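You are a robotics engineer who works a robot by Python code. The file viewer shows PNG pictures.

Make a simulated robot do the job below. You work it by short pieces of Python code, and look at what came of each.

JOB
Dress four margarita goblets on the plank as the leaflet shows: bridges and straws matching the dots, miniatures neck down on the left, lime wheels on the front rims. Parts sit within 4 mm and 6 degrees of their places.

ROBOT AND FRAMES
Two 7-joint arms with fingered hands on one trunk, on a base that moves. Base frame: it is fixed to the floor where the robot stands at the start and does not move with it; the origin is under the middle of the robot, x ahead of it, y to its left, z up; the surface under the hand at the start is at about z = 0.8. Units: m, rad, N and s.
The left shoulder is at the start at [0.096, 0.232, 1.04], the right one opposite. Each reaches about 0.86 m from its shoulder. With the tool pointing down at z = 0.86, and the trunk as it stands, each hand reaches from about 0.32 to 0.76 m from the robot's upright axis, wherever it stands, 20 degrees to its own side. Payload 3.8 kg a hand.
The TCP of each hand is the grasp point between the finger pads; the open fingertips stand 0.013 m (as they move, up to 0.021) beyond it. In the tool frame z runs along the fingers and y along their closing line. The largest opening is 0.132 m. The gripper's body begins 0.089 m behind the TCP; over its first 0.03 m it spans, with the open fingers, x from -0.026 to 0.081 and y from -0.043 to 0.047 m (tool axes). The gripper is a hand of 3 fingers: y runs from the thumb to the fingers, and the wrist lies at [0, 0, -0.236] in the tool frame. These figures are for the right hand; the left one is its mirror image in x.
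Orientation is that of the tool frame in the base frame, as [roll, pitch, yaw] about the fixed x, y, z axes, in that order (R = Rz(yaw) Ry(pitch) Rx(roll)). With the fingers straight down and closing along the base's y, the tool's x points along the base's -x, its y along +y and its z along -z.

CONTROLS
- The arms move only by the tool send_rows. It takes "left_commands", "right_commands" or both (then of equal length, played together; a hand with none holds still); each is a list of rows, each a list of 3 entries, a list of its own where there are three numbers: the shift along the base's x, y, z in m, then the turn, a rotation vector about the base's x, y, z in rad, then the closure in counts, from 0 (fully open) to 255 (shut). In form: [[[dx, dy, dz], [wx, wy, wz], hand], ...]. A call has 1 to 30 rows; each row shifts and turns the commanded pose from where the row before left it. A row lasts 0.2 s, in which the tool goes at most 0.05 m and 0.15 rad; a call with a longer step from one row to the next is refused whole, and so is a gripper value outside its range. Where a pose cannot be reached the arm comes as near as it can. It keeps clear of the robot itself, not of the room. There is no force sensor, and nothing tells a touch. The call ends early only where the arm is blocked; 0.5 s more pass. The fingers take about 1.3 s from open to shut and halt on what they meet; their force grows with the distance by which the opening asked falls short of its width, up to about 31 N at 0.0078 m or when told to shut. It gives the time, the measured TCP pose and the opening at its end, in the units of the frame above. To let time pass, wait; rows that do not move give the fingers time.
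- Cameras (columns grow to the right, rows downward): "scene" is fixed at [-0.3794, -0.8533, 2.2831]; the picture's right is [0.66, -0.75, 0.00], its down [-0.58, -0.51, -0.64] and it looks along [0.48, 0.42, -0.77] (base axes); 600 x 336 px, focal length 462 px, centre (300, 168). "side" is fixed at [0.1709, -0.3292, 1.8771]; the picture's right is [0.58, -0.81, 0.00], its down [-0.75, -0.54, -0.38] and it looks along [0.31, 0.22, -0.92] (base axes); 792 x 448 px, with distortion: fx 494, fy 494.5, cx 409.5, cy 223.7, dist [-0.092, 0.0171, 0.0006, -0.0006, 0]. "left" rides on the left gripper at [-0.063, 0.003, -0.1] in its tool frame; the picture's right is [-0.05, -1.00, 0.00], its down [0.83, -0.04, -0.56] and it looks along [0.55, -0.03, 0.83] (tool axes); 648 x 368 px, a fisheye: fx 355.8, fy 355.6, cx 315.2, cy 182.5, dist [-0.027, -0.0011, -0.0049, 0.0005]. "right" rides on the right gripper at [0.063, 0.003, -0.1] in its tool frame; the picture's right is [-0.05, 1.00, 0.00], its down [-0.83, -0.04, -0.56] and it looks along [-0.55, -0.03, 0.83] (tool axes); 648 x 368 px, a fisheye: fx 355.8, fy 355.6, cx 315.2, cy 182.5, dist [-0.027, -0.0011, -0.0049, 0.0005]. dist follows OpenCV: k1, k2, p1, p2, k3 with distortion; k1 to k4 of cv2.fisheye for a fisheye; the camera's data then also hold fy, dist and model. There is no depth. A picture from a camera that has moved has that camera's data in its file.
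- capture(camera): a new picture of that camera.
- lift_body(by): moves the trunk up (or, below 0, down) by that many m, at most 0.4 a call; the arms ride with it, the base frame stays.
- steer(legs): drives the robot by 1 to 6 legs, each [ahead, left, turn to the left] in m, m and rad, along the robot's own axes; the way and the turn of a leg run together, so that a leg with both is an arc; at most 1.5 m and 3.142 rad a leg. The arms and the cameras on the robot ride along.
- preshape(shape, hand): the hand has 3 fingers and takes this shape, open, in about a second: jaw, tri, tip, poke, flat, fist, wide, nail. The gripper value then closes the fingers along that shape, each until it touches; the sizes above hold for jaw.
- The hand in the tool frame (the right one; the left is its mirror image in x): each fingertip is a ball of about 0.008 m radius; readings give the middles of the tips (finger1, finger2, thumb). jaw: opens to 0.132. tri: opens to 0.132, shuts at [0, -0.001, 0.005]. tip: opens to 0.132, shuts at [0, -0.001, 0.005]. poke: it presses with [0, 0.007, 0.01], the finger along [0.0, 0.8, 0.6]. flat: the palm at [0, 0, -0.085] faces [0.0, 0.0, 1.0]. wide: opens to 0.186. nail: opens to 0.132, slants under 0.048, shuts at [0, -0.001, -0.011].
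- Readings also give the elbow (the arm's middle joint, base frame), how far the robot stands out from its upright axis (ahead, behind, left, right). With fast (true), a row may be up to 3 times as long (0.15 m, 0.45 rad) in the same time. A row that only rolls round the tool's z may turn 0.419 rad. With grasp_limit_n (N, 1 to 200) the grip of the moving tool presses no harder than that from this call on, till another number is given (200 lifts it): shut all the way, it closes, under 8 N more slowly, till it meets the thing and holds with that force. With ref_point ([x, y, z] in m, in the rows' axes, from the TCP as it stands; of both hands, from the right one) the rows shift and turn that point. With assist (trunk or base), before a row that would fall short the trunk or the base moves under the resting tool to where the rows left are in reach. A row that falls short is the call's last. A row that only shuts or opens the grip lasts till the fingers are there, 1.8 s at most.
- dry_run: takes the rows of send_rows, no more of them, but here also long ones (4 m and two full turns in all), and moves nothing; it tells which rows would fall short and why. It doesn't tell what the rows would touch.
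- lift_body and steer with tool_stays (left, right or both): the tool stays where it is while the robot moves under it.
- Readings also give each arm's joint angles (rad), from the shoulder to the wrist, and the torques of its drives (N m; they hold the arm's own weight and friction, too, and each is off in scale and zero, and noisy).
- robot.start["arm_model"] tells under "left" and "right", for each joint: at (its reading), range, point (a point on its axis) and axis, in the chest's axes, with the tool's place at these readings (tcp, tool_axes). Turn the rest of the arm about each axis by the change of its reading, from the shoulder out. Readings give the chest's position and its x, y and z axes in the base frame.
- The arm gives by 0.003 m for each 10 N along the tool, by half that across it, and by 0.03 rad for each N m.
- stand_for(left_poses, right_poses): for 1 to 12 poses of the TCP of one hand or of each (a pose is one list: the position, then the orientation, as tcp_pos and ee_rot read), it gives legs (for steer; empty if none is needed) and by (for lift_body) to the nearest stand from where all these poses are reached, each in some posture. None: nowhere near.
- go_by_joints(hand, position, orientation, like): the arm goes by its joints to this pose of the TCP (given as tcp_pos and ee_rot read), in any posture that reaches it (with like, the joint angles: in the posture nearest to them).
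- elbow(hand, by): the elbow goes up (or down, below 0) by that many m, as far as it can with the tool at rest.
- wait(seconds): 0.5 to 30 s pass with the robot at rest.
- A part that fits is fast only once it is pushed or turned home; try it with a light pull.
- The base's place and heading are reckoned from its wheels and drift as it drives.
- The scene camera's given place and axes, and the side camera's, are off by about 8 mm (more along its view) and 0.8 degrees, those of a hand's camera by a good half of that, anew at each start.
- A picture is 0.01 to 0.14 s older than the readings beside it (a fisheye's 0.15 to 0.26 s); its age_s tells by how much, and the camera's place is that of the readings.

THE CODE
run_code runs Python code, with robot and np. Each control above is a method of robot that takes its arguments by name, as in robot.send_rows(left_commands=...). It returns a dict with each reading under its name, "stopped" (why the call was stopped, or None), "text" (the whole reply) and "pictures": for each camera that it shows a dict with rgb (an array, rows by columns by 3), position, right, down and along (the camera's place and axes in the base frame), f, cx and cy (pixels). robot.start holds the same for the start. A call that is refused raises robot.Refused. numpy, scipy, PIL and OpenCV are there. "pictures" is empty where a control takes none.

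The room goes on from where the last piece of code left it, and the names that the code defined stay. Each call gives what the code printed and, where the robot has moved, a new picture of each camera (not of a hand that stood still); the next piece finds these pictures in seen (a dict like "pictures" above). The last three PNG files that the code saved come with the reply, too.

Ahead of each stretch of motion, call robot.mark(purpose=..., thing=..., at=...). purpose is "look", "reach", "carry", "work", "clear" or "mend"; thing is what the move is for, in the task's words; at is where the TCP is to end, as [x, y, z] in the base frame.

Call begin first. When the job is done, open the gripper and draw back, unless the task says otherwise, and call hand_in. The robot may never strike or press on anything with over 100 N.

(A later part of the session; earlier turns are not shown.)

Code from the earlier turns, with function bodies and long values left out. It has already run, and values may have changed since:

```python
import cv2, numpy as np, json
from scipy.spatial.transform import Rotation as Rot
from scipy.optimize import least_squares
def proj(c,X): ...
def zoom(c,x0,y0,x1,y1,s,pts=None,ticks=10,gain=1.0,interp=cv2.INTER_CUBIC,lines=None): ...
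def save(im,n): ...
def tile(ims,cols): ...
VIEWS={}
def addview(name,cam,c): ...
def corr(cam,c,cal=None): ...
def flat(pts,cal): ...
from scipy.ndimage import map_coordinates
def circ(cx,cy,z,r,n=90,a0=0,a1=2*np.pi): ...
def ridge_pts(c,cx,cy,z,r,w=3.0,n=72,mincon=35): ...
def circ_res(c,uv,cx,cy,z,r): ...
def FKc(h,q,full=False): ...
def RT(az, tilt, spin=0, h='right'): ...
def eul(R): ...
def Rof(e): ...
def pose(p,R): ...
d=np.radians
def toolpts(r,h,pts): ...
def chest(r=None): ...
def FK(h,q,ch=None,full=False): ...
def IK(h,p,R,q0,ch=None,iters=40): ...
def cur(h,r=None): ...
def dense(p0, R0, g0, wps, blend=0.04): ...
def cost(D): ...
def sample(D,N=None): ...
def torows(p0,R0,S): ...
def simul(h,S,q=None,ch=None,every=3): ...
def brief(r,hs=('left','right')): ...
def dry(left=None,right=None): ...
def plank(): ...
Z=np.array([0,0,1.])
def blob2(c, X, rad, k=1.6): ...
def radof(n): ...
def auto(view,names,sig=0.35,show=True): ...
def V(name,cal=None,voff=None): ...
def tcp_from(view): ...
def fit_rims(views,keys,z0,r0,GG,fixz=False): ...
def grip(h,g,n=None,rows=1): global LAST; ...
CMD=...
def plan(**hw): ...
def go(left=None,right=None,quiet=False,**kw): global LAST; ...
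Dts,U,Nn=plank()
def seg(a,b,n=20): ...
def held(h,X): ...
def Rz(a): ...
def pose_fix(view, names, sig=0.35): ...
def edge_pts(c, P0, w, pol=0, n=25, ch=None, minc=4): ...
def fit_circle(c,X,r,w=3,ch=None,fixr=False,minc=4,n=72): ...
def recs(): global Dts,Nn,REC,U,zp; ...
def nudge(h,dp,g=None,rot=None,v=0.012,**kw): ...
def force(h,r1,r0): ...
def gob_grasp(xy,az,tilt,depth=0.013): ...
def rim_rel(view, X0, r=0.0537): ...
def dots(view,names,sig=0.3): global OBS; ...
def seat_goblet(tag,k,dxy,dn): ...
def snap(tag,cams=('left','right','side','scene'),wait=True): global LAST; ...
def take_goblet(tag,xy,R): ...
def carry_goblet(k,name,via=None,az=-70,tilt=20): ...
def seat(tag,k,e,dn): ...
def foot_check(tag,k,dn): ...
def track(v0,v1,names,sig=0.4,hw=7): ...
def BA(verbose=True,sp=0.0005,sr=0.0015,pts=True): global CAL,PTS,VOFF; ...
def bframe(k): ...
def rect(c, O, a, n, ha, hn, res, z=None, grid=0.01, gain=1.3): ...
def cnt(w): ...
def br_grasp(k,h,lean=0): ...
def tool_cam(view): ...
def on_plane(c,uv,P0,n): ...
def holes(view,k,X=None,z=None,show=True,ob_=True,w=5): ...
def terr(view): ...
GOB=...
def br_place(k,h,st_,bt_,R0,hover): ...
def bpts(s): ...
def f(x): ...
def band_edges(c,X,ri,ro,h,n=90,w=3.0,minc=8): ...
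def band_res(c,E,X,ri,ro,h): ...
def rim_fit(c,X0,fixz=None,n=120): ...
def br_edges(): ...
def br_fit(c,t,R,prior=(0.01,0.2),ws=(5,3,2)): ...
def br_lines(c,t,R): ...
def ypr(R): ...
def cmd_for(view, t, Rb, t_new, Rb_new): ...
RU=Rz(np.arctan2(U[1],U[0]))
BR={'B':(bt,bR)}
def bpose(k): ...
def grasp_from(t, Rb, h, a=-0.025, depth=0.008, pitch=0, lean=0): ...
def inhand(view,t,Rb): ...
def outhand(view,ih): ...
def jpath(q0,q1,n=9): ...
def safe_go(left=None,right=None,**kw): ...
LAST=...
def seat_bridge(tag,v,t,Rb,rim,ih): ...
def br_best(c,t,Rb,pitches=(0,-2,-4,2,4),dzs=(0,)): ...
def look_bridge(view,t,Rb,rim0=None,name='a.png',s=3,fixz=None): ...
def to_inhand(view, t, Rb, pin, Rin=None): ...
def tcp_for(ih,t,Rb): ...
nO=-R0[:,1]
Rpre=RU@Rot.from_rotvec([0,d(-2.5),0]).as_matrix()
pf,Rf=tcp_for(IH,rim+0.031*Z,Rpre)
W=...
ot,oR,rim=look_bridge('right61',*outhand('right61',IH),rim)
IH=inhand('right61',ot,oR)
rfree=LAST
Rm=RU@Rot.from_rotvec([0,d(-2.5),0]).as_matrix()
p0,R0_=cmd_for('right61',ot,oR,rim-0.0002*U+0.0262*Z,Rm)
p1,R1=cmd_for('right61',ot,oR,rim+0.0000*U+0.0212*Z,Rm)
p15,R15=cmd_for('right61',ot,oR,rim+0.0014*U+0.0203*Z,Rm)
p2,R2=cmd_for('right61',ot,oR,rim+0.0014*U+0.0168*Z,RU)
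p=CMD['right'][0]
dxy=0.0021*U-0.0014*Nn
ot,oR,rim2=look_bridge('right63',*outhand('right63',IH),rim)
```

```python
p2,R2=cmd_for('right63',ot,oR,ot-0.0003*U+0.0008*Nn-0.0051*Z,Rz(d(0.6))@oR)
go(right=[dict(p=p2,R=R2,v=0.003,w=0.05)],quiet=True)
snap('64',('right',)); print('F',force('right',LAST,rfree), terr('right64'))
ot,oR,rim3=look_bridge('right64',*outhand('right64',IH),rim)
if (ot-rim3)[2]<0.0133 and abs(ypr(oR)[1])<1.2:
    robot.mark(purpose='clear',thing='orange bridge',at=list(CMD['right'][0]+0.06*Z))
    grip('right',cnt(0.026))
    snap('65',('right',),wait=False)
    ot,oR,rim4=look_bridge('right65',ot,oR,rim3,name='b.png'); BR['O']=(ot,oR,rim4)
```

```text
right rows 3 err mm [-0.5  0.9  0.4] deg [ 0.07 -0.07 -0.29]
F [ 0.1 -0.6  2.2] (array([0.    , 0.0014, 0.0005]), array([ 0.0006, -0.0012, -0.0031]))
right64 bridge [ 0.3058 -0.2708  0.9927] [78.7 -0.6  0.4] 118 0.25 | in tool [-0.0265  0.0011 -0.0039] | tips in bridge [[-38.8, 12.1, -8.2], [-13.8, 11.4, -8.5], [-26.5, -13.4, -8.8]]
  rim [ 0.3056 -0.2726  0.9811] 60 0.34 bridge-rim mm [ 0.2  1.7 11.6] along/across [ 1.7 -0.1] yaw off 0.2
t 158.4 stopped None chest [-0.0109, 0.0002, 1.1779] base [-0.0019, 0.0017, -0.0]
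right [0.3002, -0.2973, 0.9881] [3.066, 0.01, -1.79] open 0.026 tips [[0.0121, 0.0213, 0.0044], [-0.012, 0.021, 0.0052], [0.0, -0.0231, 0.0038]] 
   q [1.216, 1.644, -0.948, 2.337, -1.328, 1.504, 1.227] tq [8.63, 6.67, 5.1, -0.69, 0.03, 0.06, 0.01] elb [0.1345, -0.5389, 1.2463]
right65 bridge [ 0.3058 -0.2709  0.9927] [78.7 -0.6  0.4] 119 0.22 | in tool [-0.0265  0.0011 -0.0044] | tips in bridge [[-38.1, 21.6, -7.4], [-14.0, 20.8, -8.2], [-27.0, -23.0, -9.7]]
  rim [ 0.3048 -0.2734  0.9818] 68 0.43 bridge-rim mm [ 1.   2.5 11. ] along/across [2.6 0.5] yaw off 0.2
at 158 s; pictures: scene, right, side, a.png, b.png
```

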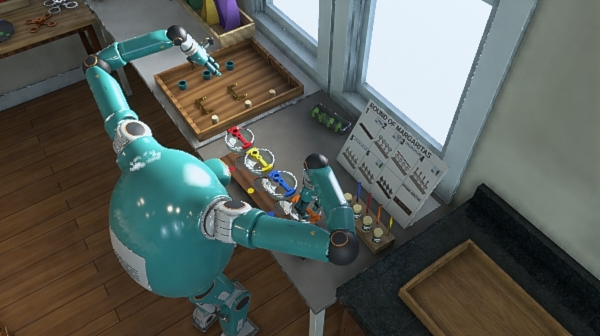

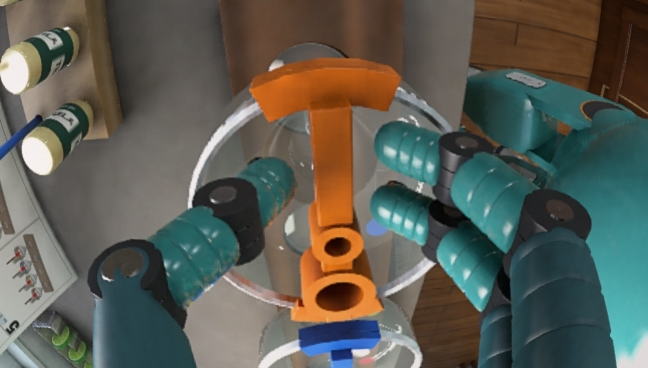

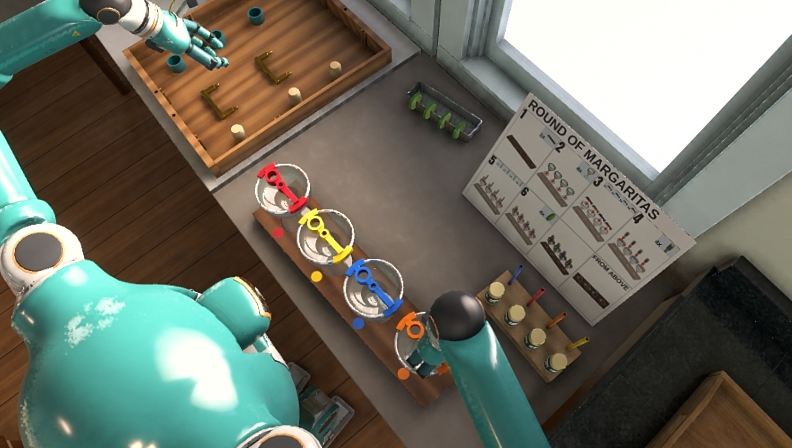

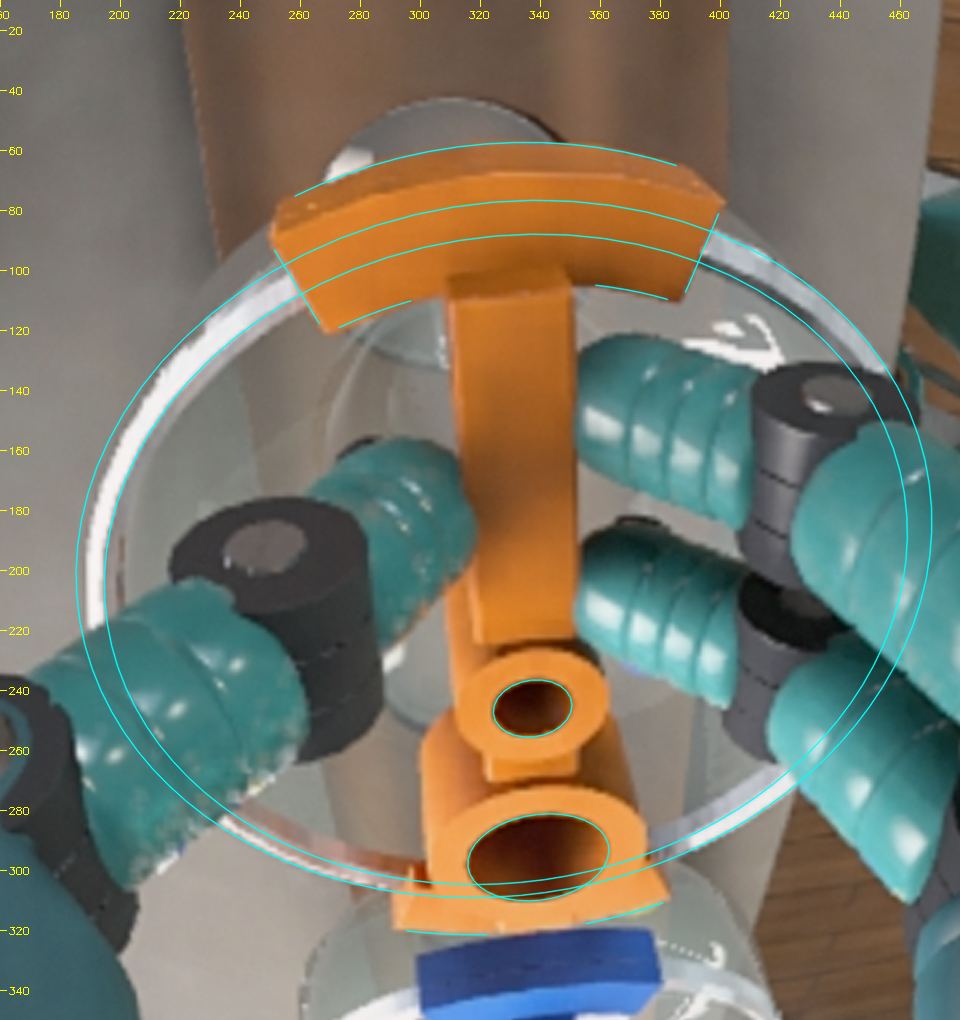

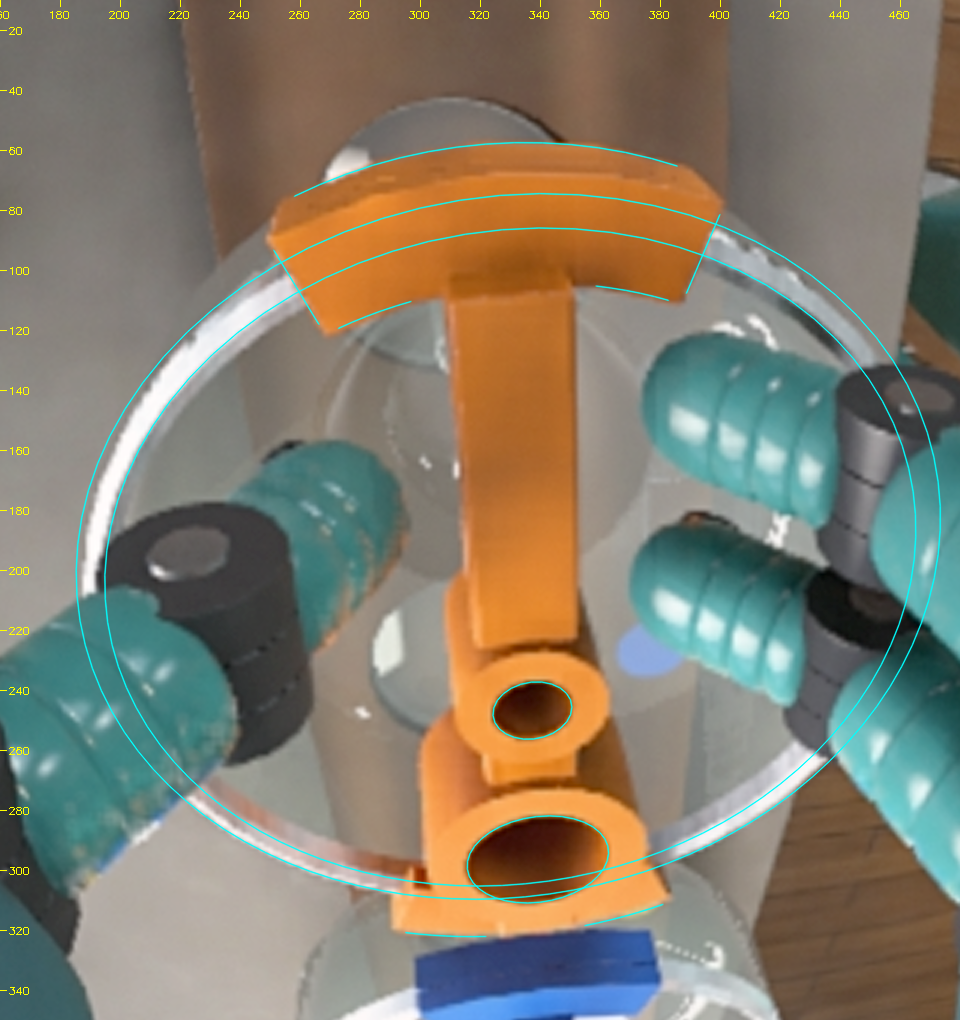

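```python
print(list(VIEWS.keys()))
M0={'m1':(0.4856,-0.3237),'m2':(0.4687,-0.3811),'m3':(0.4515,-0.4387),'m4':(0.4346,-0.4965)}
S0={'B':(0.5357,-0.3387),'R':(0.5189,-0.3961),'O':(0.5021,-0.4538),'Y':(0.4857,-0.5114)}
ims=[]
for v in ['right58','right59','right61','right65']:
    c=corr(*VIEWS[v]); L=[]
    for m in ['m1','m2']:
        for z in (0.909,0.85,0.835): L.append(proj(c,circ(*M0[m],z,0.0165)))
    ims.append(zoom(c,0,0,200,250,3,ticks=20,gain=1.3,lines=L))
save(tile(ims[:2],2),'a.png'); save(tile(ims[2:],2),'b.png')
```

```text
['scene0', 'right0', 'left0', 'side0', 'left1', 'right1', 'side1', 'scene1', 'left2', 'side2', 'left3', 'right3', 'side3', 'scene3', 'left4', 'right4', 'left5', 'right5', 'side5', 'left6', 'right6', 'left7', 'right7', 'left8', 'right8', 'side8', 'scene8', 'left8g', 'side8g', 'left9', 'right9', 'side9', 'scene9', 'left10', 'side10', 'left11', 'left12', 'left13', 'left14', 'left15', 'right15', 'side15', 'scene15', 'left16', 'right16', 'side16', 'scene16', 'left16g', 'side16g', 'left17', 'right17', 'side17', 'scene17', 'left17a', 'left18', 'left19', 'left20', 'right20', 'side20', 'scene20', 'left21', 'right21', 'side21', 'scene21', 'left21g', 'side21g', 'left22', 'right22', 'side22', 'scene22', 'left23', 'left24', 'right24', 'side24', 'scene24', 'left25', 'right25', 'side25', 'scene25', 'left26', 'left27', 'left28', 'right28', 'side28', 'scene28', 'left29', 'right29', 'side29', 'scene29', 'left30', 'left31', 'left32', 'left33', 'left34', 'left35', 'left36', 'left37', 'left38', 'right38', 'side38', 'scene38', 'right39', 'right40', 'right41', 'right42', 'side42', 'right43', 'right44', 'side44', 'right45', 'right46', 'right47', 'right48', 'right49', 'right50', 'side50', 'right51', 'right52', 'right53', 'right54', 'right55', 'right56', 'right57',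 'right58', 'side58', 'right59', 'side59', 'right60', 'right61', 'right62', 'right63', 'right64', 'right65']
at 158 s; pictures: a.png, b.png
```

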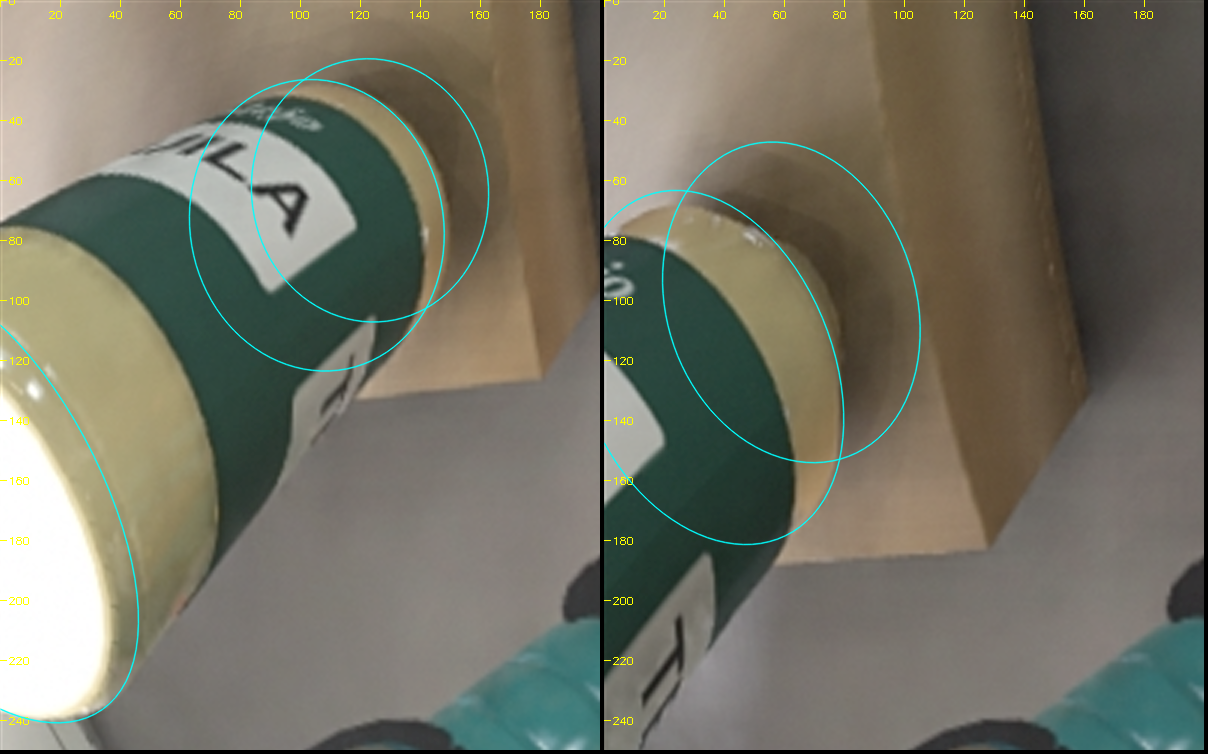

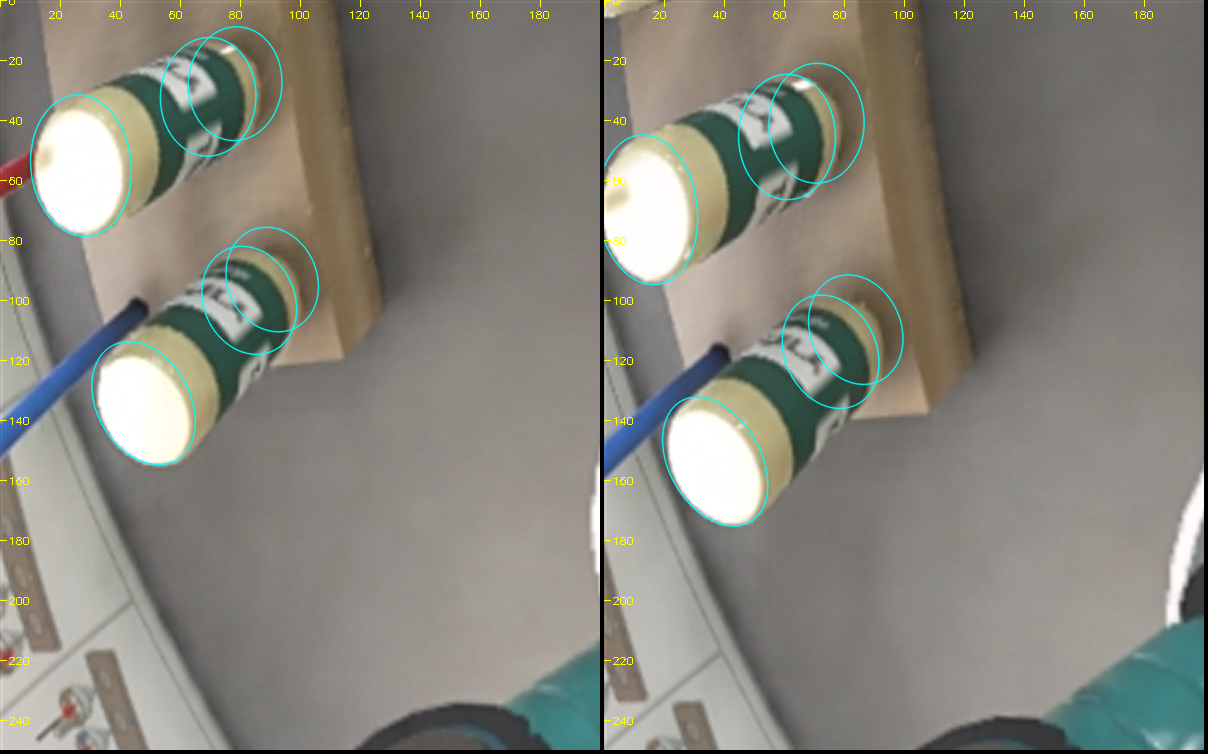

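```python
# leaflet plane
P0=np.array([0.67,-0.127,0.806]); P1=np.array([0.57,-0.533,0.806]); 
cen=np.array([0.69,-0.35,0.94])
for v,(k,c0) in VIEWS.items():
    c=corr(k,c0); dd=cen-c['position']; 
    if dd@c['along']>0.2*np.linalg.norm(dd):
        uv=proj(c,cen[None])[0]
        if 30<uv[0]<c['rgb'].shape[1]-30 and 30<uv[1]<c['rgb'].shape[0]-30 and k in('left','right'): print(v,np.round(uv),np.round(np.linalg.norm(dd),2))
c=V('side58')
save(zoom(c,460,85,700,330,6,ticks=20,gain=1.2),'a.png')
```

```text
right1 [ 89. 282.] 0.44
right3 [ 90. 282.] 0.44
right4 [ 90. 283.] 0.44
right5 [ 90. 283.] 0.44
right6 [ 90. 282.] 0.44
right7 [ 91. 282.] 0.44
right8 [ 90. 282.] 0.44
right9 [ 90. 282.] 0.44
right15 [ 90. 283.] 0.44
right16 [ 90. 282.] 0.44
right17 [ 90. 283.] 0.44
right20 [ 90. 282.] 0.44
right21 [ 90. 282.] 0.44
right22 [ 90. 282.] 0.44
right24 [ 90. 283.] 0.44
right25 [ 90. 282.] 0.44
right28 [ 90. 282.] 0.44
right29 [ 90. 282.] 0.44
right41 [ 33. 321.] 0.38
right43 [ 34. 121.] 0.37
at 158 s; pictures: a.png
```

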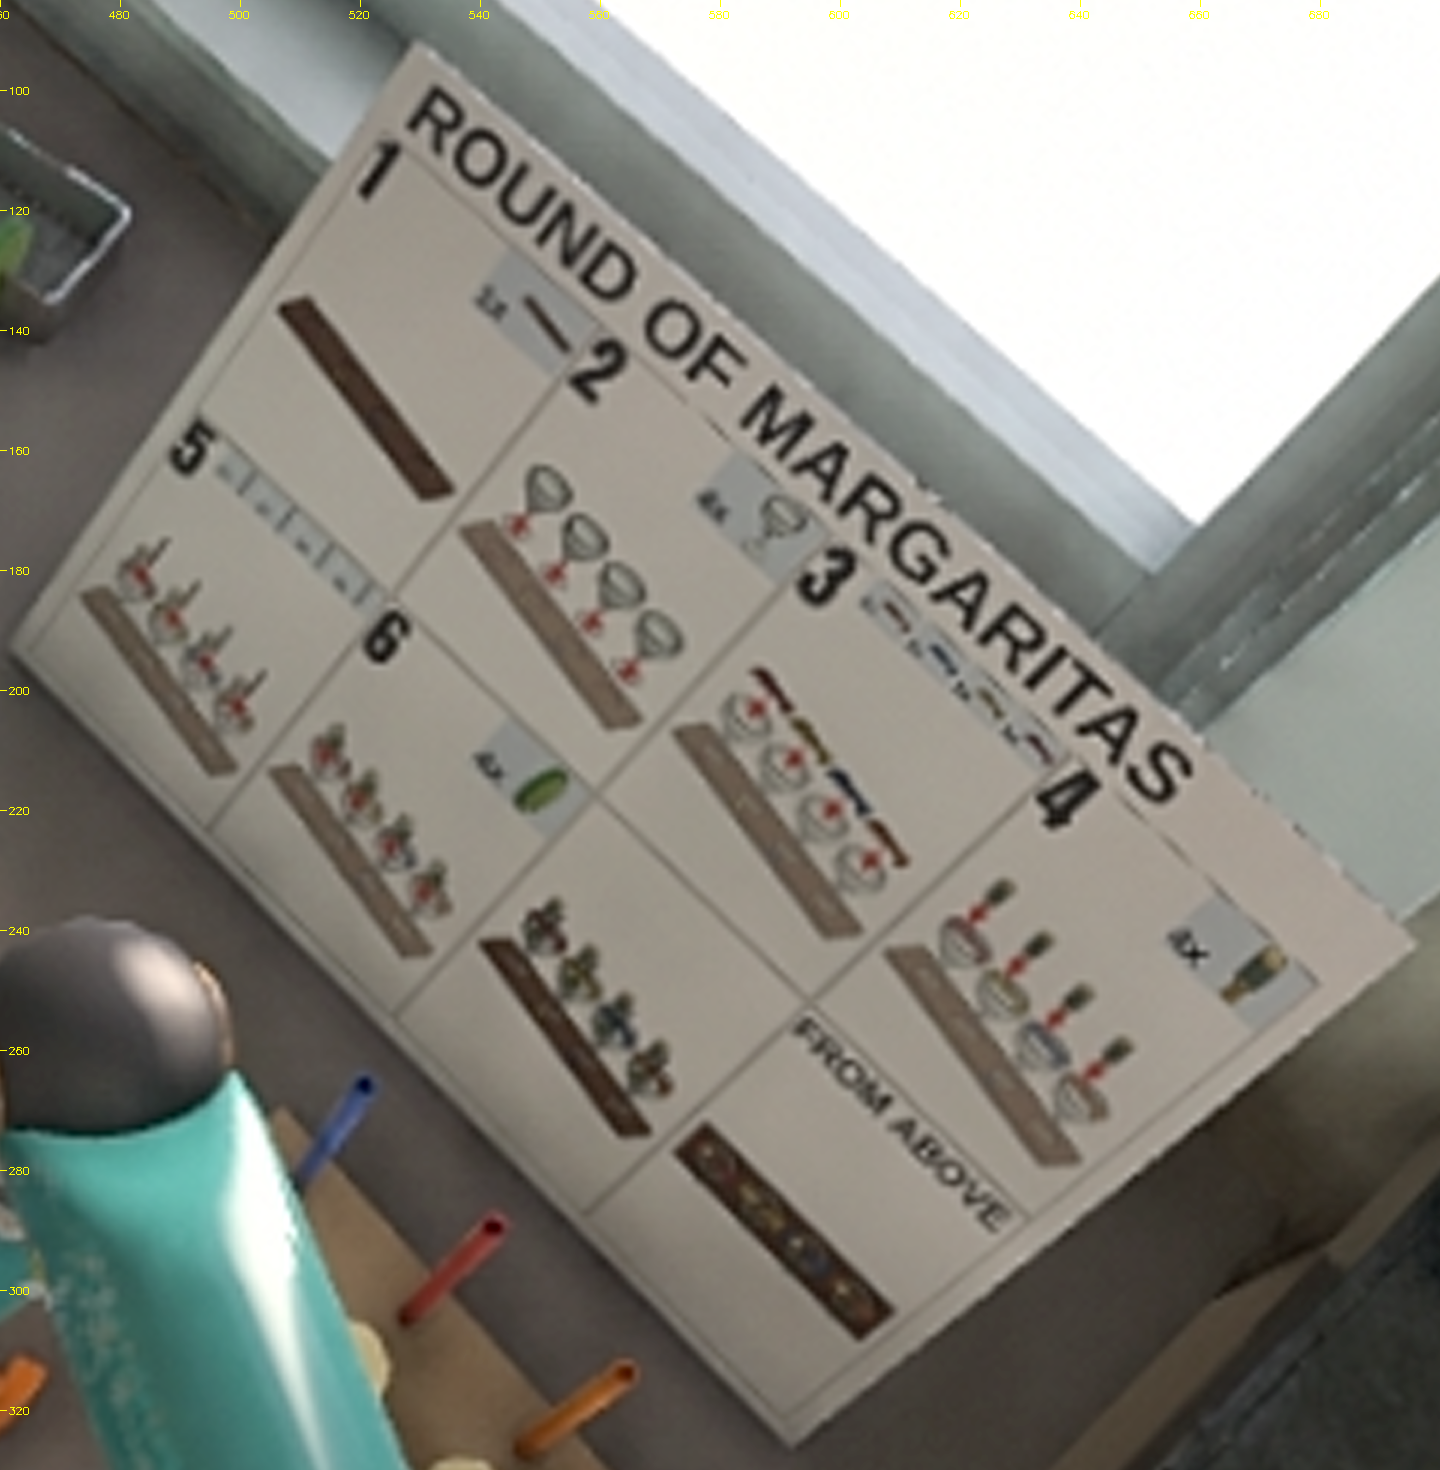

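```python
BOT=dict(r=0.0163,d1=0.018,d2=0.055)
def axes_of(ax):
    ax=ax/np.linalg.norm(ax); e1=np.cross([0,1,0],ax); e1/=np.linalg.norm(e1); return e1,np.cross(ax,e1),ax
def bot_curves(c,t,ax,B):
    # t: centre of the bottle's base (on top), ax: up. returns list of (points, outward 3D dir of the bright side)
    e1,e2,ax=axes_of(np.array(ax,float)); v=c['position']-t; vx,vy=v@e1,v@e2; a0=np.arctan2(vy,vx); al=np.arccos(min(1,B['r']/np.hypot(vx,vy)))
    out=[]
    th=a0+np.linspace(-al*0.9,al*0.9,24); rad=np.outer(np.cos(th),e1)+np.outer(np.sin(th),e2)
    out.append((t-B['d1']*ax+B['r']*rad,np.tile(ax,(24,1))))
    out.append((t-B['d2']*ax+B['r']*rad,np.tile(-ax,(24,1))))
    for s in(-1,1):
        n=np.cos(a0+s*al)*e1+np.sin(a0+s*al)*e2; dd=np.linspace(B['d1']+0.002,B['d2']-0.002,16)
        out.append((t+B['r']*n-np.outer(dd,ax),np.tile(n,(16,1))))
    return out
def find_edges(c,curves,w,thr=8,ch=0,sig=0.6):
    img=cv2.GaussianBlur(c['rgb'].astype(np.float32),(0,0),sig); s=np.linspace(-w,w,int(8*w)+1); E=[]
    for k,(Q,D) in enumerate(curves):
        P=proj(c,Q); tt=np.gradient(P,axis=0); nn=np.stack([tt[:,1],-tt[:,0]],1); nn/=np.linalg.norm(nn,axis=1,keepdims=True)
        if D is not None: nn*=np.sign(((proj(c,Q+0.001*D)-P)*nn).sum(1))[:,None]
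        for i in range(len(Q)):
            q=P[i]+s[:,None]*nn[i]
            if q.min()<1 or q[:,0].max()>img.shape[1]-2 or q[:,1].max()>img.shape[0]-2: continue
            v=np.stack([map_coordinates(img[...,m],[q[:,1],q[:,0]],order=1) for m in range(3)],1); g=np.gradient(v,s,axis=0)
            gm=np.linalg.norm(g,axis=1) if D is None else (g[:,ch] if np.isscalar(ch) else g@np.array(ch))
            j=np.argmax(gm)
            if gm[j]<thr or j in(0,len(s)-1): continue
            ww=np.clip(gm-0.6*gm[j],0,None)*(np.abs(s-s[j])<1.6); E.append((k,i,*(P[i]+nn[i]*(ww@s)/ww.sum()),*nn[i]))
    return np.array(E)
def edge_res(c,curves,E):
    if len(E)==0: return np.zeros(0)
    off=np.r_[0,np.cumsum([len(q[0]) for q in curves])]; Q=np.vstack([q[0] for q in curves])[off[E[:,0].astype(int)]+E[:,1].astype(int)]
    return ((proj(c,Q)-E[:,2:4])*E[:,4:6]).sum(1)
vs=['right58','right59','right61','right62','right65']; CS=[corr(*VIEWS[v]) for v in vs]
def unpack(x): return dict(r=x[2],d1=x[3],d2=x[4])
x=np.r_[M0['m1'],0.0163,0.018,0.055,np.zeros(3*len(vs))]
def cur_(x,i): return bot_curves(CS[i],np.r_[x[:2],0.909]+x[5+3*i:8+3*i],Z,unpack(x))
for w in(8,6,4,2.5):
    ES=[find_edges(CS[i],cur_(x,i),w*(1.6 if i<2 else 0.7)) for i in range(len(vs))]
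    s=least_squares(lambda y:np.r_[np.concatenate([edge_res(CS[i],cur_(y,i),ES[i]) for i in range(len(vs))]),y[5:]/0.001],x,loss='cauchy',f_scale=0.7,x_scale=0.001); x=s.x
    print(np.round(x,4),[len(e) for e in ES],np.median(np.abs(s.fun)))
ims=[zoom(CS[i],0,0,200,250,3,ticks=20,gain=1.3,lines=[proj(CS[i],q[0]) for q in cur_(x,i)],pts=ES[i][:,2:4]) for i in(0,1,2)]
save(tile(ims,3),'a.png')
```

```text
[ 0.4829 -0.3233  0.0154  0.0074  0.0498  0.     -0.      0.0003  0.0012  0.0001  0.     -0.0003  0.0004 -0.0002  0.0002 -0.0008  0.0002 -0.0004
  0.     -0.0005] [57, 28, 65, 56, 63] 0.3495330034396783
[ 0.4841 -0.3232  0.0158  0.0097  0.0508 -0.     -0.0001 -0.0001  0.0009 -0.      0.0004 -0.0003  0.0005 -0.0002  0.0002 -0.0007  0.0003 -0.0005
  0.0001 -0.0003] [70, 30, 69, 69, 69] 0.13327153982479117
[ 0.4841 -0.3232  0.0159  0.0097  0.0509 -0.     -0.0001 -0.0001  0.0009 -0.      0.0004 -0.0003  0.0005 -0.0002  0.0003 -0.0007  0.0003 -0.0005
  0.0001 -0.0003] [74, 27, 66, 68, 65] 0.12175132845998372
[ 0.4843 -0.3231  0.0159  0.0099  0.0511 -0.     -0.0001 -0.0001  0.001  -0.      0.0003 -0.0002  0.0005 -0.0002  0.0003 -0.0007  0.0003 -0.0004
  0.0001 -0.0003] [73, 30, 67, 66, 64] 0.11572823621081994
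at 158 s; pictures: a.png
```

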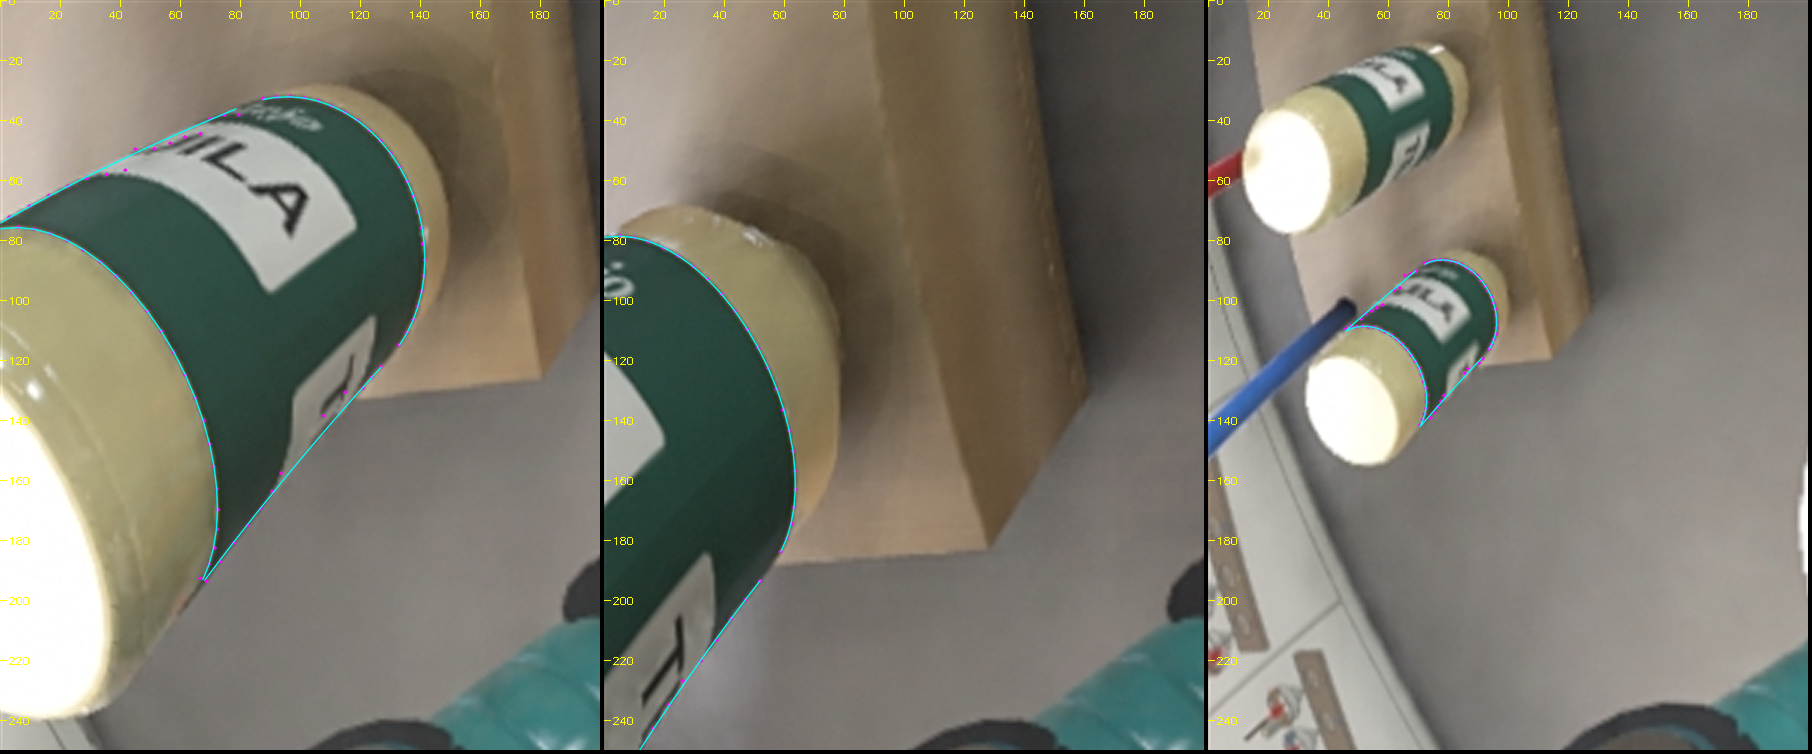

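```python
BOT=dict(r=0.0159,d1=0.0099,d2=0.0511)
def bot_fit(c,t,ax=Z,ws=(6,4,2.5),free_tilt=False,pt=0.01,pa=0.1):
    t0=np.array(t,float); ax0=np.array(ax,float); x=np.zeros(5); e1,e2,_=axes_of(ax0)
    def P(y):
        a=ax0+y[3]*e1+y[4]*e2; a/=np.linalg.norm(a); return t0-0.03*ax0+y[:3]+0.03*a,a
    for w in ws:
        E=find_edges(c,bot_curves(c,*P(x),BOT),w)
        s=least_squares(lambda y:np.r_[edge_res(c,bot_curves(c,*P(y),BOT),E),y[:3]/pt,y[3:]/(pa if free_tilt else 1e-4)],x,loss='cauchy',f_scale=0.4,x_scale=0.001); x=s.x
    return (*P(x),E,np.median(np.abs(s.fun[:-5])))
for v in ['right61','right62','right65']:
    c=corr(*VIEWS[v])
    for m in['m1','m2']:
        t,a,E,md=bot_fit(c,np.r_[np.array(M0[m])+[-0.0013,0.0006],0.909],ws=(4,3,2),pt=0.003); print(v,m,t,len(E),md)
RB=RT(d(48.5),d(10),np.pi); print(RB)
MB={m:np.r_[np.array(M0[m])+[-0.0013,0.0006],0.909] for m in M0}
def bot_grasp(t,R=RB,depth=0.024): return t-depth*Z-R@np.array([0,0.0011,0.005])
SOCK={k:BR[k][0]+0.0289*BR[k][1][:,0] for k in BR}; print(SOCK)
q=np.array(LAST['right_joint angles']); pp,RR=CMD['right']; pp=pp+0.05*Z
for m,k in zip(['m1','m2','m3','m4'],'RYBO'):
    pg=bot_grasp(MB[m]); ps=bot_grasp(SOCK[k]+0.075*Z)
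    S=sample(dense(pp,RR,0,[dict(p=pg+0.12*Z,R=RB),dict(p=pg),dict(p=pg+0.09*Z),dict(p=ps+0.045*Z+0.06*Nn),dict(p=ps+0.04*Z),dict(p=ps)]))
    print(m,k); q=simul('right',S,q,every=4); pp,RR=ps+0.05*Z,RB
```

```text
right61 m1 [ 0.4839 -0.3227  0.909 ] 67 0.12240448348987151
right61 m2 [ 0.4669 -0.3799  0.9094] 68 0.11487569128184229
right62 m1 [ 0.4842 -0.3239  0.9098] 66 0.10801298094776737
right62 m2 [ 0.4675 -0.381   0.9097] 71 0.1670650746729937
right65 m1 [ 0.4836 -0.3231  0.909 ] 65 0.07312105191898892
right65 m2 [ 0.4669 -0.3803  0.909 ] 71 0.14081525547440818
[[-0.6526 -0.749   0.1151]
 [-0.7376  0.6626  0.1301]
 [-0.1736 -0.     -0.9848]]
{'B': array([ 0.338 , -0.1082,  0.9926]), 'Y': array([0.3658, 0.0313, 0.9932]), 'R': array([0.3958, 0.1699, 0.9937]), 'O': array([ 0.3115, -0.2426,  0.993 ])}
m1 R
right 0 err 0.000 [ 0.324 -0.302  1.034] q [ 1.31  1.65 -0.9   2.24 -1.23  1.59  1.23] elb [ 0.14 -0.54  1.25] wr [ 0.34 -0.31  1.27]
right 4 err 0.000 [ 0.482 -0.324  0.988] q [ 1.27  1.4  -0.98  1.75 -1.46  1.44  1.37] elb [ 0.2  -0.51  1.21] wr [ 0.46 -0.35  1.22]
right 8 err 0.000 [ 0.482 -0.29   0.988] q [ 1.3   1.34 -0.99  1.79 -1.49  1.45  1.47] elb [ 0.22 -0.5   1.2 ] wr [ 0.46 -0.32  1.22]
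right 12 err 0.000 [ 0.472 -0.122  1.028] q [ 1.54  0.99 -1.04  1.82 -1.54  1.57  1.89] elb [ 0.3  -0.41  1.21] wr [ 0.44 -0.15  1.26]
right 16 err 0.000 [0.462 0.045 1.068] q [ 1.77  0.55 -1.09  1.55 -1.55  1.63  2.1 ] elb [ 0.35 -0.27  1.24] wr [0.43 0.01 1.3 ]
right 20 err 0.000 [0.398 0.168 1.073] q [ 1.91  0.24 -1.11  1.39 -1.56  1.61  2.28] elb [ 0.34 -0.16  1.25] wr [0.37 0.14 1.31]
right 21 err 0.000 [0.396 0.169 1.05 ] q [ 1.88  0.23 -1.14  1.42 -1.59  1.58  2.3 ] elb [ 0.34 -0.16  1.24] wr [0.37 0.14 1.28]
m2 Y
right 0 err 0.000 [0.399 0.145 1.096] q [ 1.92  0.31 -1.08  1.45 -1.53  1.65  2.28] elb [ 0.34 -0.18  1.26] wr [0.37 0.11 1.33]
right 4 err 0.000 [ 0.422 -0.03   1.067] q [ 1.68  0.79 -1.02  1.87 -1.5   1.65  2.17] elb [ 0.33 -0.35  1.23] wr [ 0.39 -0.06  1.3 ]
right 8 err 0.000 [ 0.445 -0.205  1.039] q [ 1.42  1.24 -0.93  1.96 -1.46  1.58  1.78] elb [ 0.25 -0.48  1.21] wr [ 0.42 -0.24  1.27]
right 12 err 0.000 [ 0.467 -0.375  0.998] q [ 1.18  1.51 -0.9   1.74 -1.41  1.44  1.25] elb [ 0.17 -0.53  1.22] wr [ 0.44 -0.41  1.23]
right 16 err 0.000 [ 0.465 -0.354  0.987] q [ 1.18  1.48 -0.91  1.79 -1.44  1.42  1.32] elb [ 0.17 -0.53  1.21] wr [ 0.44 -0.38  1.22]
right 20 err 0.000 [ 0.446 -0.183  1.037] q [ 1.44  1.17 -0.94  1.95 -1.49  1.59  1.83] elb [ 0.26 -0.46  1.21] wr [ 0.42 -0.21  1.27]
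right 24 err 0.000 [ 0.428 -0.012  1.086] q [ 1.72  0.73 -1.01  1.79 -1.49  1.68  2.17] elb [ 0.34 -0.32  1.24] wr [ 0.4  -0.04  1.32]
right 27 err 0.000 [0.366 0.03  1.049] q [ 1.71  0.63 -1.06  1.96 -1.55  1.63  2.41] elb [ 0.35 -0.29  1.22] wr [ 0.34 -0.    1.28]
m3 B
right 0 err 0.000 [0.37  0.007 1.095] q [ 1.76  0.7  -0.99  1.95 -1.45  1.69  2.37] elb [ 0.34 -0.31  1.25] wr [ 0.34 -0.02  1.33]
right 4 err 0.000 [ 0.401 -0.163  1.062] q [ 1.48  1.18 -0.87  2.1  -1.42  1.64  1.99] elb [ 0.26 -0.46  1.22] wr [ 0.37 -0.19  1.3 ]
right 8 err 0.000 [ 0.431 -0.333  1.03 ] q [ 1.19  1.55 -0.81  1.93 -1.38  1.5   1.43] elb [ 0.16 -0.53  1.23] wr [ 0.4  -0.36  1.26]
right 12 err 0.000 [ 0.45  -0.439  0.932] q [ 0.95  1.58 -0.88  1.68 -1.41  1.28  1.06] elb [ 0.14 -0.54  1.2 ] wr [ 0.42 -0.47  1.16]
right 16 err 0.000 [ 0.436 -0.353  1.011] q [ 1.13  1.56 -0.82  1.89 -1.39  1.46  1.36] elb [ 0.15 -0.54  1.22] wr [ 0.41 -0.38  1.24]
right 20 err 0.000 [ 0.408 -0.19   1.069] q [ 1.44  1.24 -0.84  2.07 -1.4   1.66  1.91] elb [ 0.25 -0.48  1.22] wr [ 0.38 -0.22  1.3 ]
right 24 err 0.000 [ 0.338 -0.11   1.048] q [ 1.52  1.06 -0.9   2.3  -1.44  1.64  2.3 ] elb [ 0.29 -0.43  1.22] wr [ 0.31 -0.14  1.28]
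m4 O
right 0 err 0.000 [ 0.344 -0.132  1.093] q [ 1.57  1.14 -0.82  2.24 -1.31  1.69  2.22] elb [ 0.27 -0.45  1.24] wr [ 0.32 -0.16  1.33]
right 4 err 0.000 [ 0.384 -0.297  1.056] q [ 1.19  1.59 -0.71  2.12 -1.31  1.54  1.6 ] elb [ 0.15 -0.54  1.24] wr [ 0.36 -0.33  1.29]
right 8 err 0.000 [ 0.425 -0.462  1.018] q [ 0.98  1.73 -0.76  1.7  -1.28  1.42  1.  ] elb [ 0.1  -0.55  1.25] wr [ 0.4  -0.49  1.25]
right 12 err 0.000 [ 0.433 -0.495  0.958] q [ 0.88  1.68 -0.82  1.6  -1.31  1.3   0.88] elb [ 0.11 -0.55  1.22] wr [ 0.41 -0.53  1.19]
right 16 err 0.000 [ 0.397 -0.357  1.046] q [ 1.09  1.7  -0.71  2.   -1.29  1.48  1.38] elb [ 0.12 -0.54  1.25] wr [ 0.37 -0.39  1.28]
right 20 err 0.000 [ 0.314 -0.244  1.073] q [ 1.26  1.6  -0.64  2.38 -1.21  1.55  1.89] elb [ 0.15 -0.53  1.25] wr [ 0.29 -0.28  1.31]
right 21 err 0.000 [ 0.312 -0.244  1.049] q [ 1.21  1.61 -0.66  2.42 -1.28  1.5   1.89] elb [ 0.14 -0.54  1.24] wr [ 0.28 -0.27  1.28]
at 158 s; pictures: none, as the robot has not moved
```

```python
MB['m1']=np.array([0.4841,-0.3232,0.909]); MB['m2']=np.array([0.4671,-0.3804,0.909])
MB['m3']=2*MB['m2']-MB['m1']+[0,-0.0002,0]; MB['m4']=2*MB['m3']-MB['m2']; print(MB)
pg=bot_grasp(MB['m1']); p=CMD['right'][0]
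robot.mark(purpose='reach',thing='miniature 1',at=list(pg))
W=[dict(p=p+0.045*Z,v=0.025,b=0.02),dict(p=pg+[-0.01,0,0.135],R=RB,g=cnt(0.043),b=0.045),dict(p=pg+0.045*Z,v=0.03)]
safe_go(right=W)
snap('66',('right','side'))
def look_bot(view,t,ax=Z,name='a.png',free_tilt=False,ws=(6,4,2.5),extra=None,box=(160,10,480,350),s=3):
    c=corr(*VIEWS[view]); t,ax,E,md=bot_fit(c,t,ax,ws=ws,free_tilt=free_tilt); p,R=tcp_from(view)
    print(view,'bottle',t,'tilt deg',np.round(np.degrees(ax[:2]),2),len(E),'%.2f'%md,'| grip pt in tool',np.round(1000*R.T@(t-0.024*ax-p),1))
    L=[proj(c,q[0]) for q in bot_curves(c,t,ax,BOT)]+([] if extra is None else [proj(c,e) for e in extra])
    save(zoom(c,*box,s,ticks=20,gain=1.3,lines=L,pts=E[:,2:4]),name); return t,ax
bt,ba=look_bot('right66',MB['m1']); print(terr('right66'))
```

```text
{'m1': array([ 0.4841, -0.3232,  0.909 ]), 'm2': array([ 0.4671, -0.3804,  0.909 ]), 'm3': array([ 0.4501, -0.4378,  0.909 ]), 'm4': array([ 0.4331, -0.4952,  0.909 ])}
right rows 9 err mm [ 0.1 -1.4 -0.2] deg [-0.17  0.03  0.22]
t 160.7 stopped None chest [-0.0129, 0.0008, 1.1799] base [-0.0019, 0.0017, -0.0]
right [0.4844, -0.326, 0.9347] [-3.14, 0.172, -2.291] open 0.0426 tips [[0.0118, 0.0294, 0.0053], [-0.0122, 0.029, 0.0052], [-0.0001, -0.03, 0.0042]] 
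   q [1.182, 1.356, -1.021, 1.738, -1.538, 1.335, 1.363] tq [12.26, 8.37, 6.5, 0.51, -0.05, -0.18, 0.07] elb [0.2033, -0.5113, 1.1881]
right66 bottle [ 0.4847 -0.3244  0.911 ] tilt deg [-0. -0.] 71 0.16 | grip pt in tool [ 7.3  1.1 47.5]
(array([ 0.0005, -0.0013,  0.0001]), array([-0.0016,  0.002 ,  0.0043]))
at 161 s; pictures: scene, right, side, a.png
```

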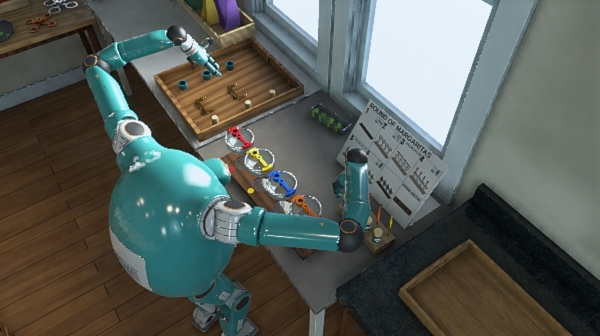

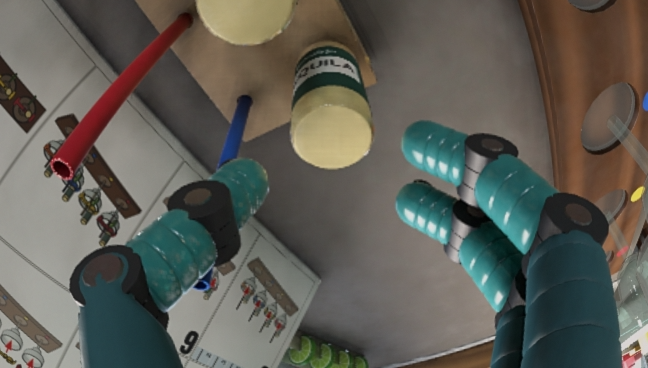

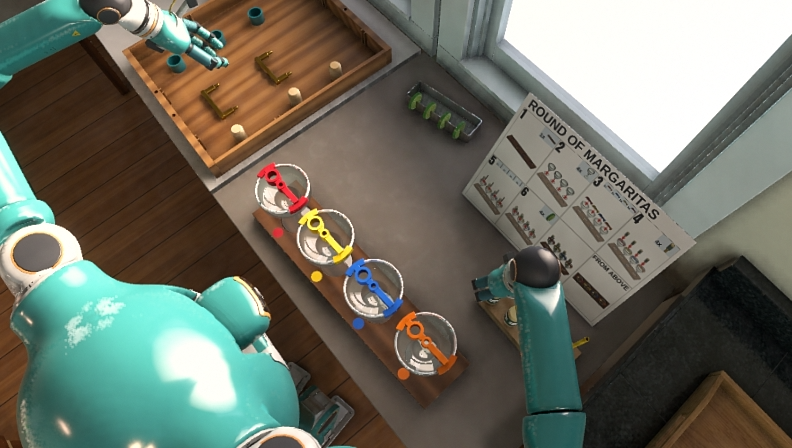

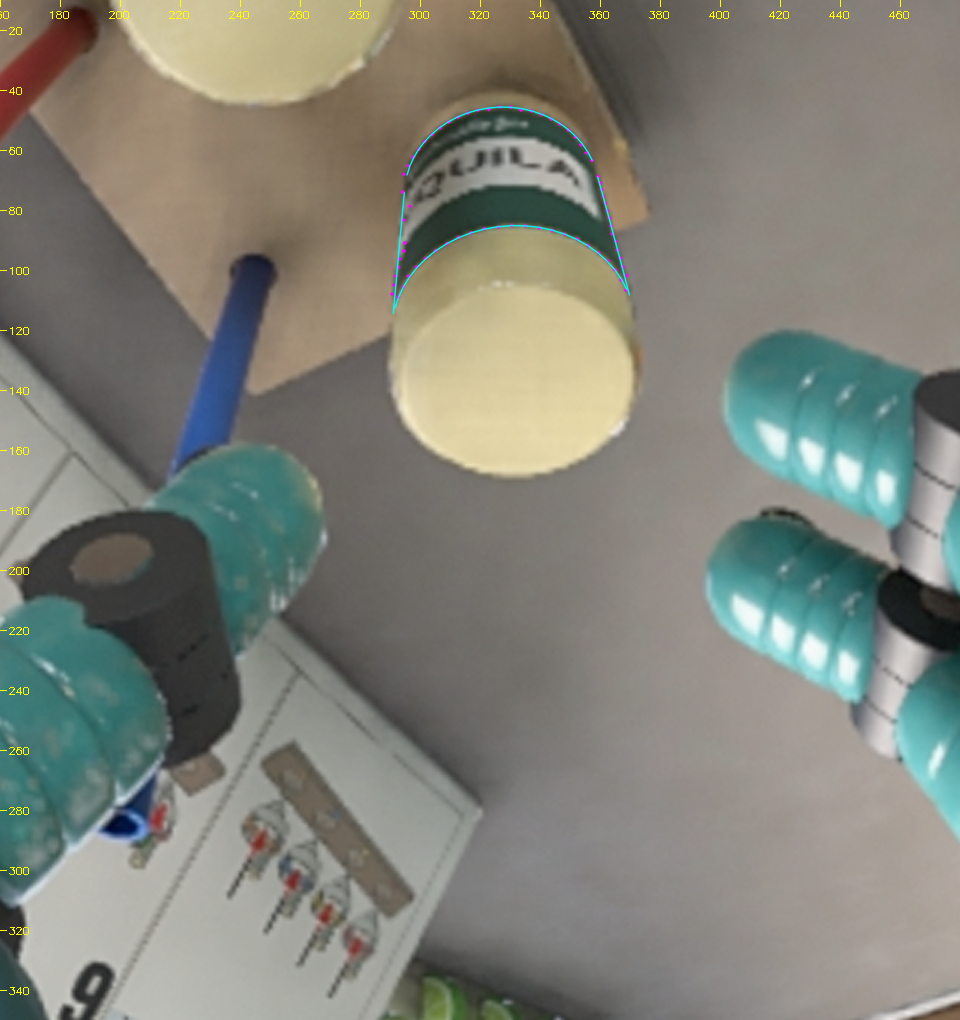

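```python
pn,Rn=to_inhand('right66',bt-0.024*Z,None,[0,0.0017,0.005]); print(pn-CMD['right'][0])
safe_go(right=[dict(p=pn+0.012*Z,v=0.02,b=0.004),dict(p=pn,v=0.012)],quiet=True)
snap('67',('right',)); print(terr('right67'))
bt,ba=look_bot('right67',bt)
```

```text
[ 0.0005 -0.0003 -0.0431]
right rows 4 err mm [-0.6 -0.5  0.8] deg [-0.17  0.03  0.22]
(array([-0.001 , -0.    ,  0.0018]), array([-0.0034,  0.0007,  0.0042]))
right67 bottle [ 0.4834 -0.3253  0.9106] tilt deg [-0.  0.] 78 0.16 | grip pt in tool [1.8 0.1 6.8]
at 163 s; pictures: scene, right, side, a.png
```

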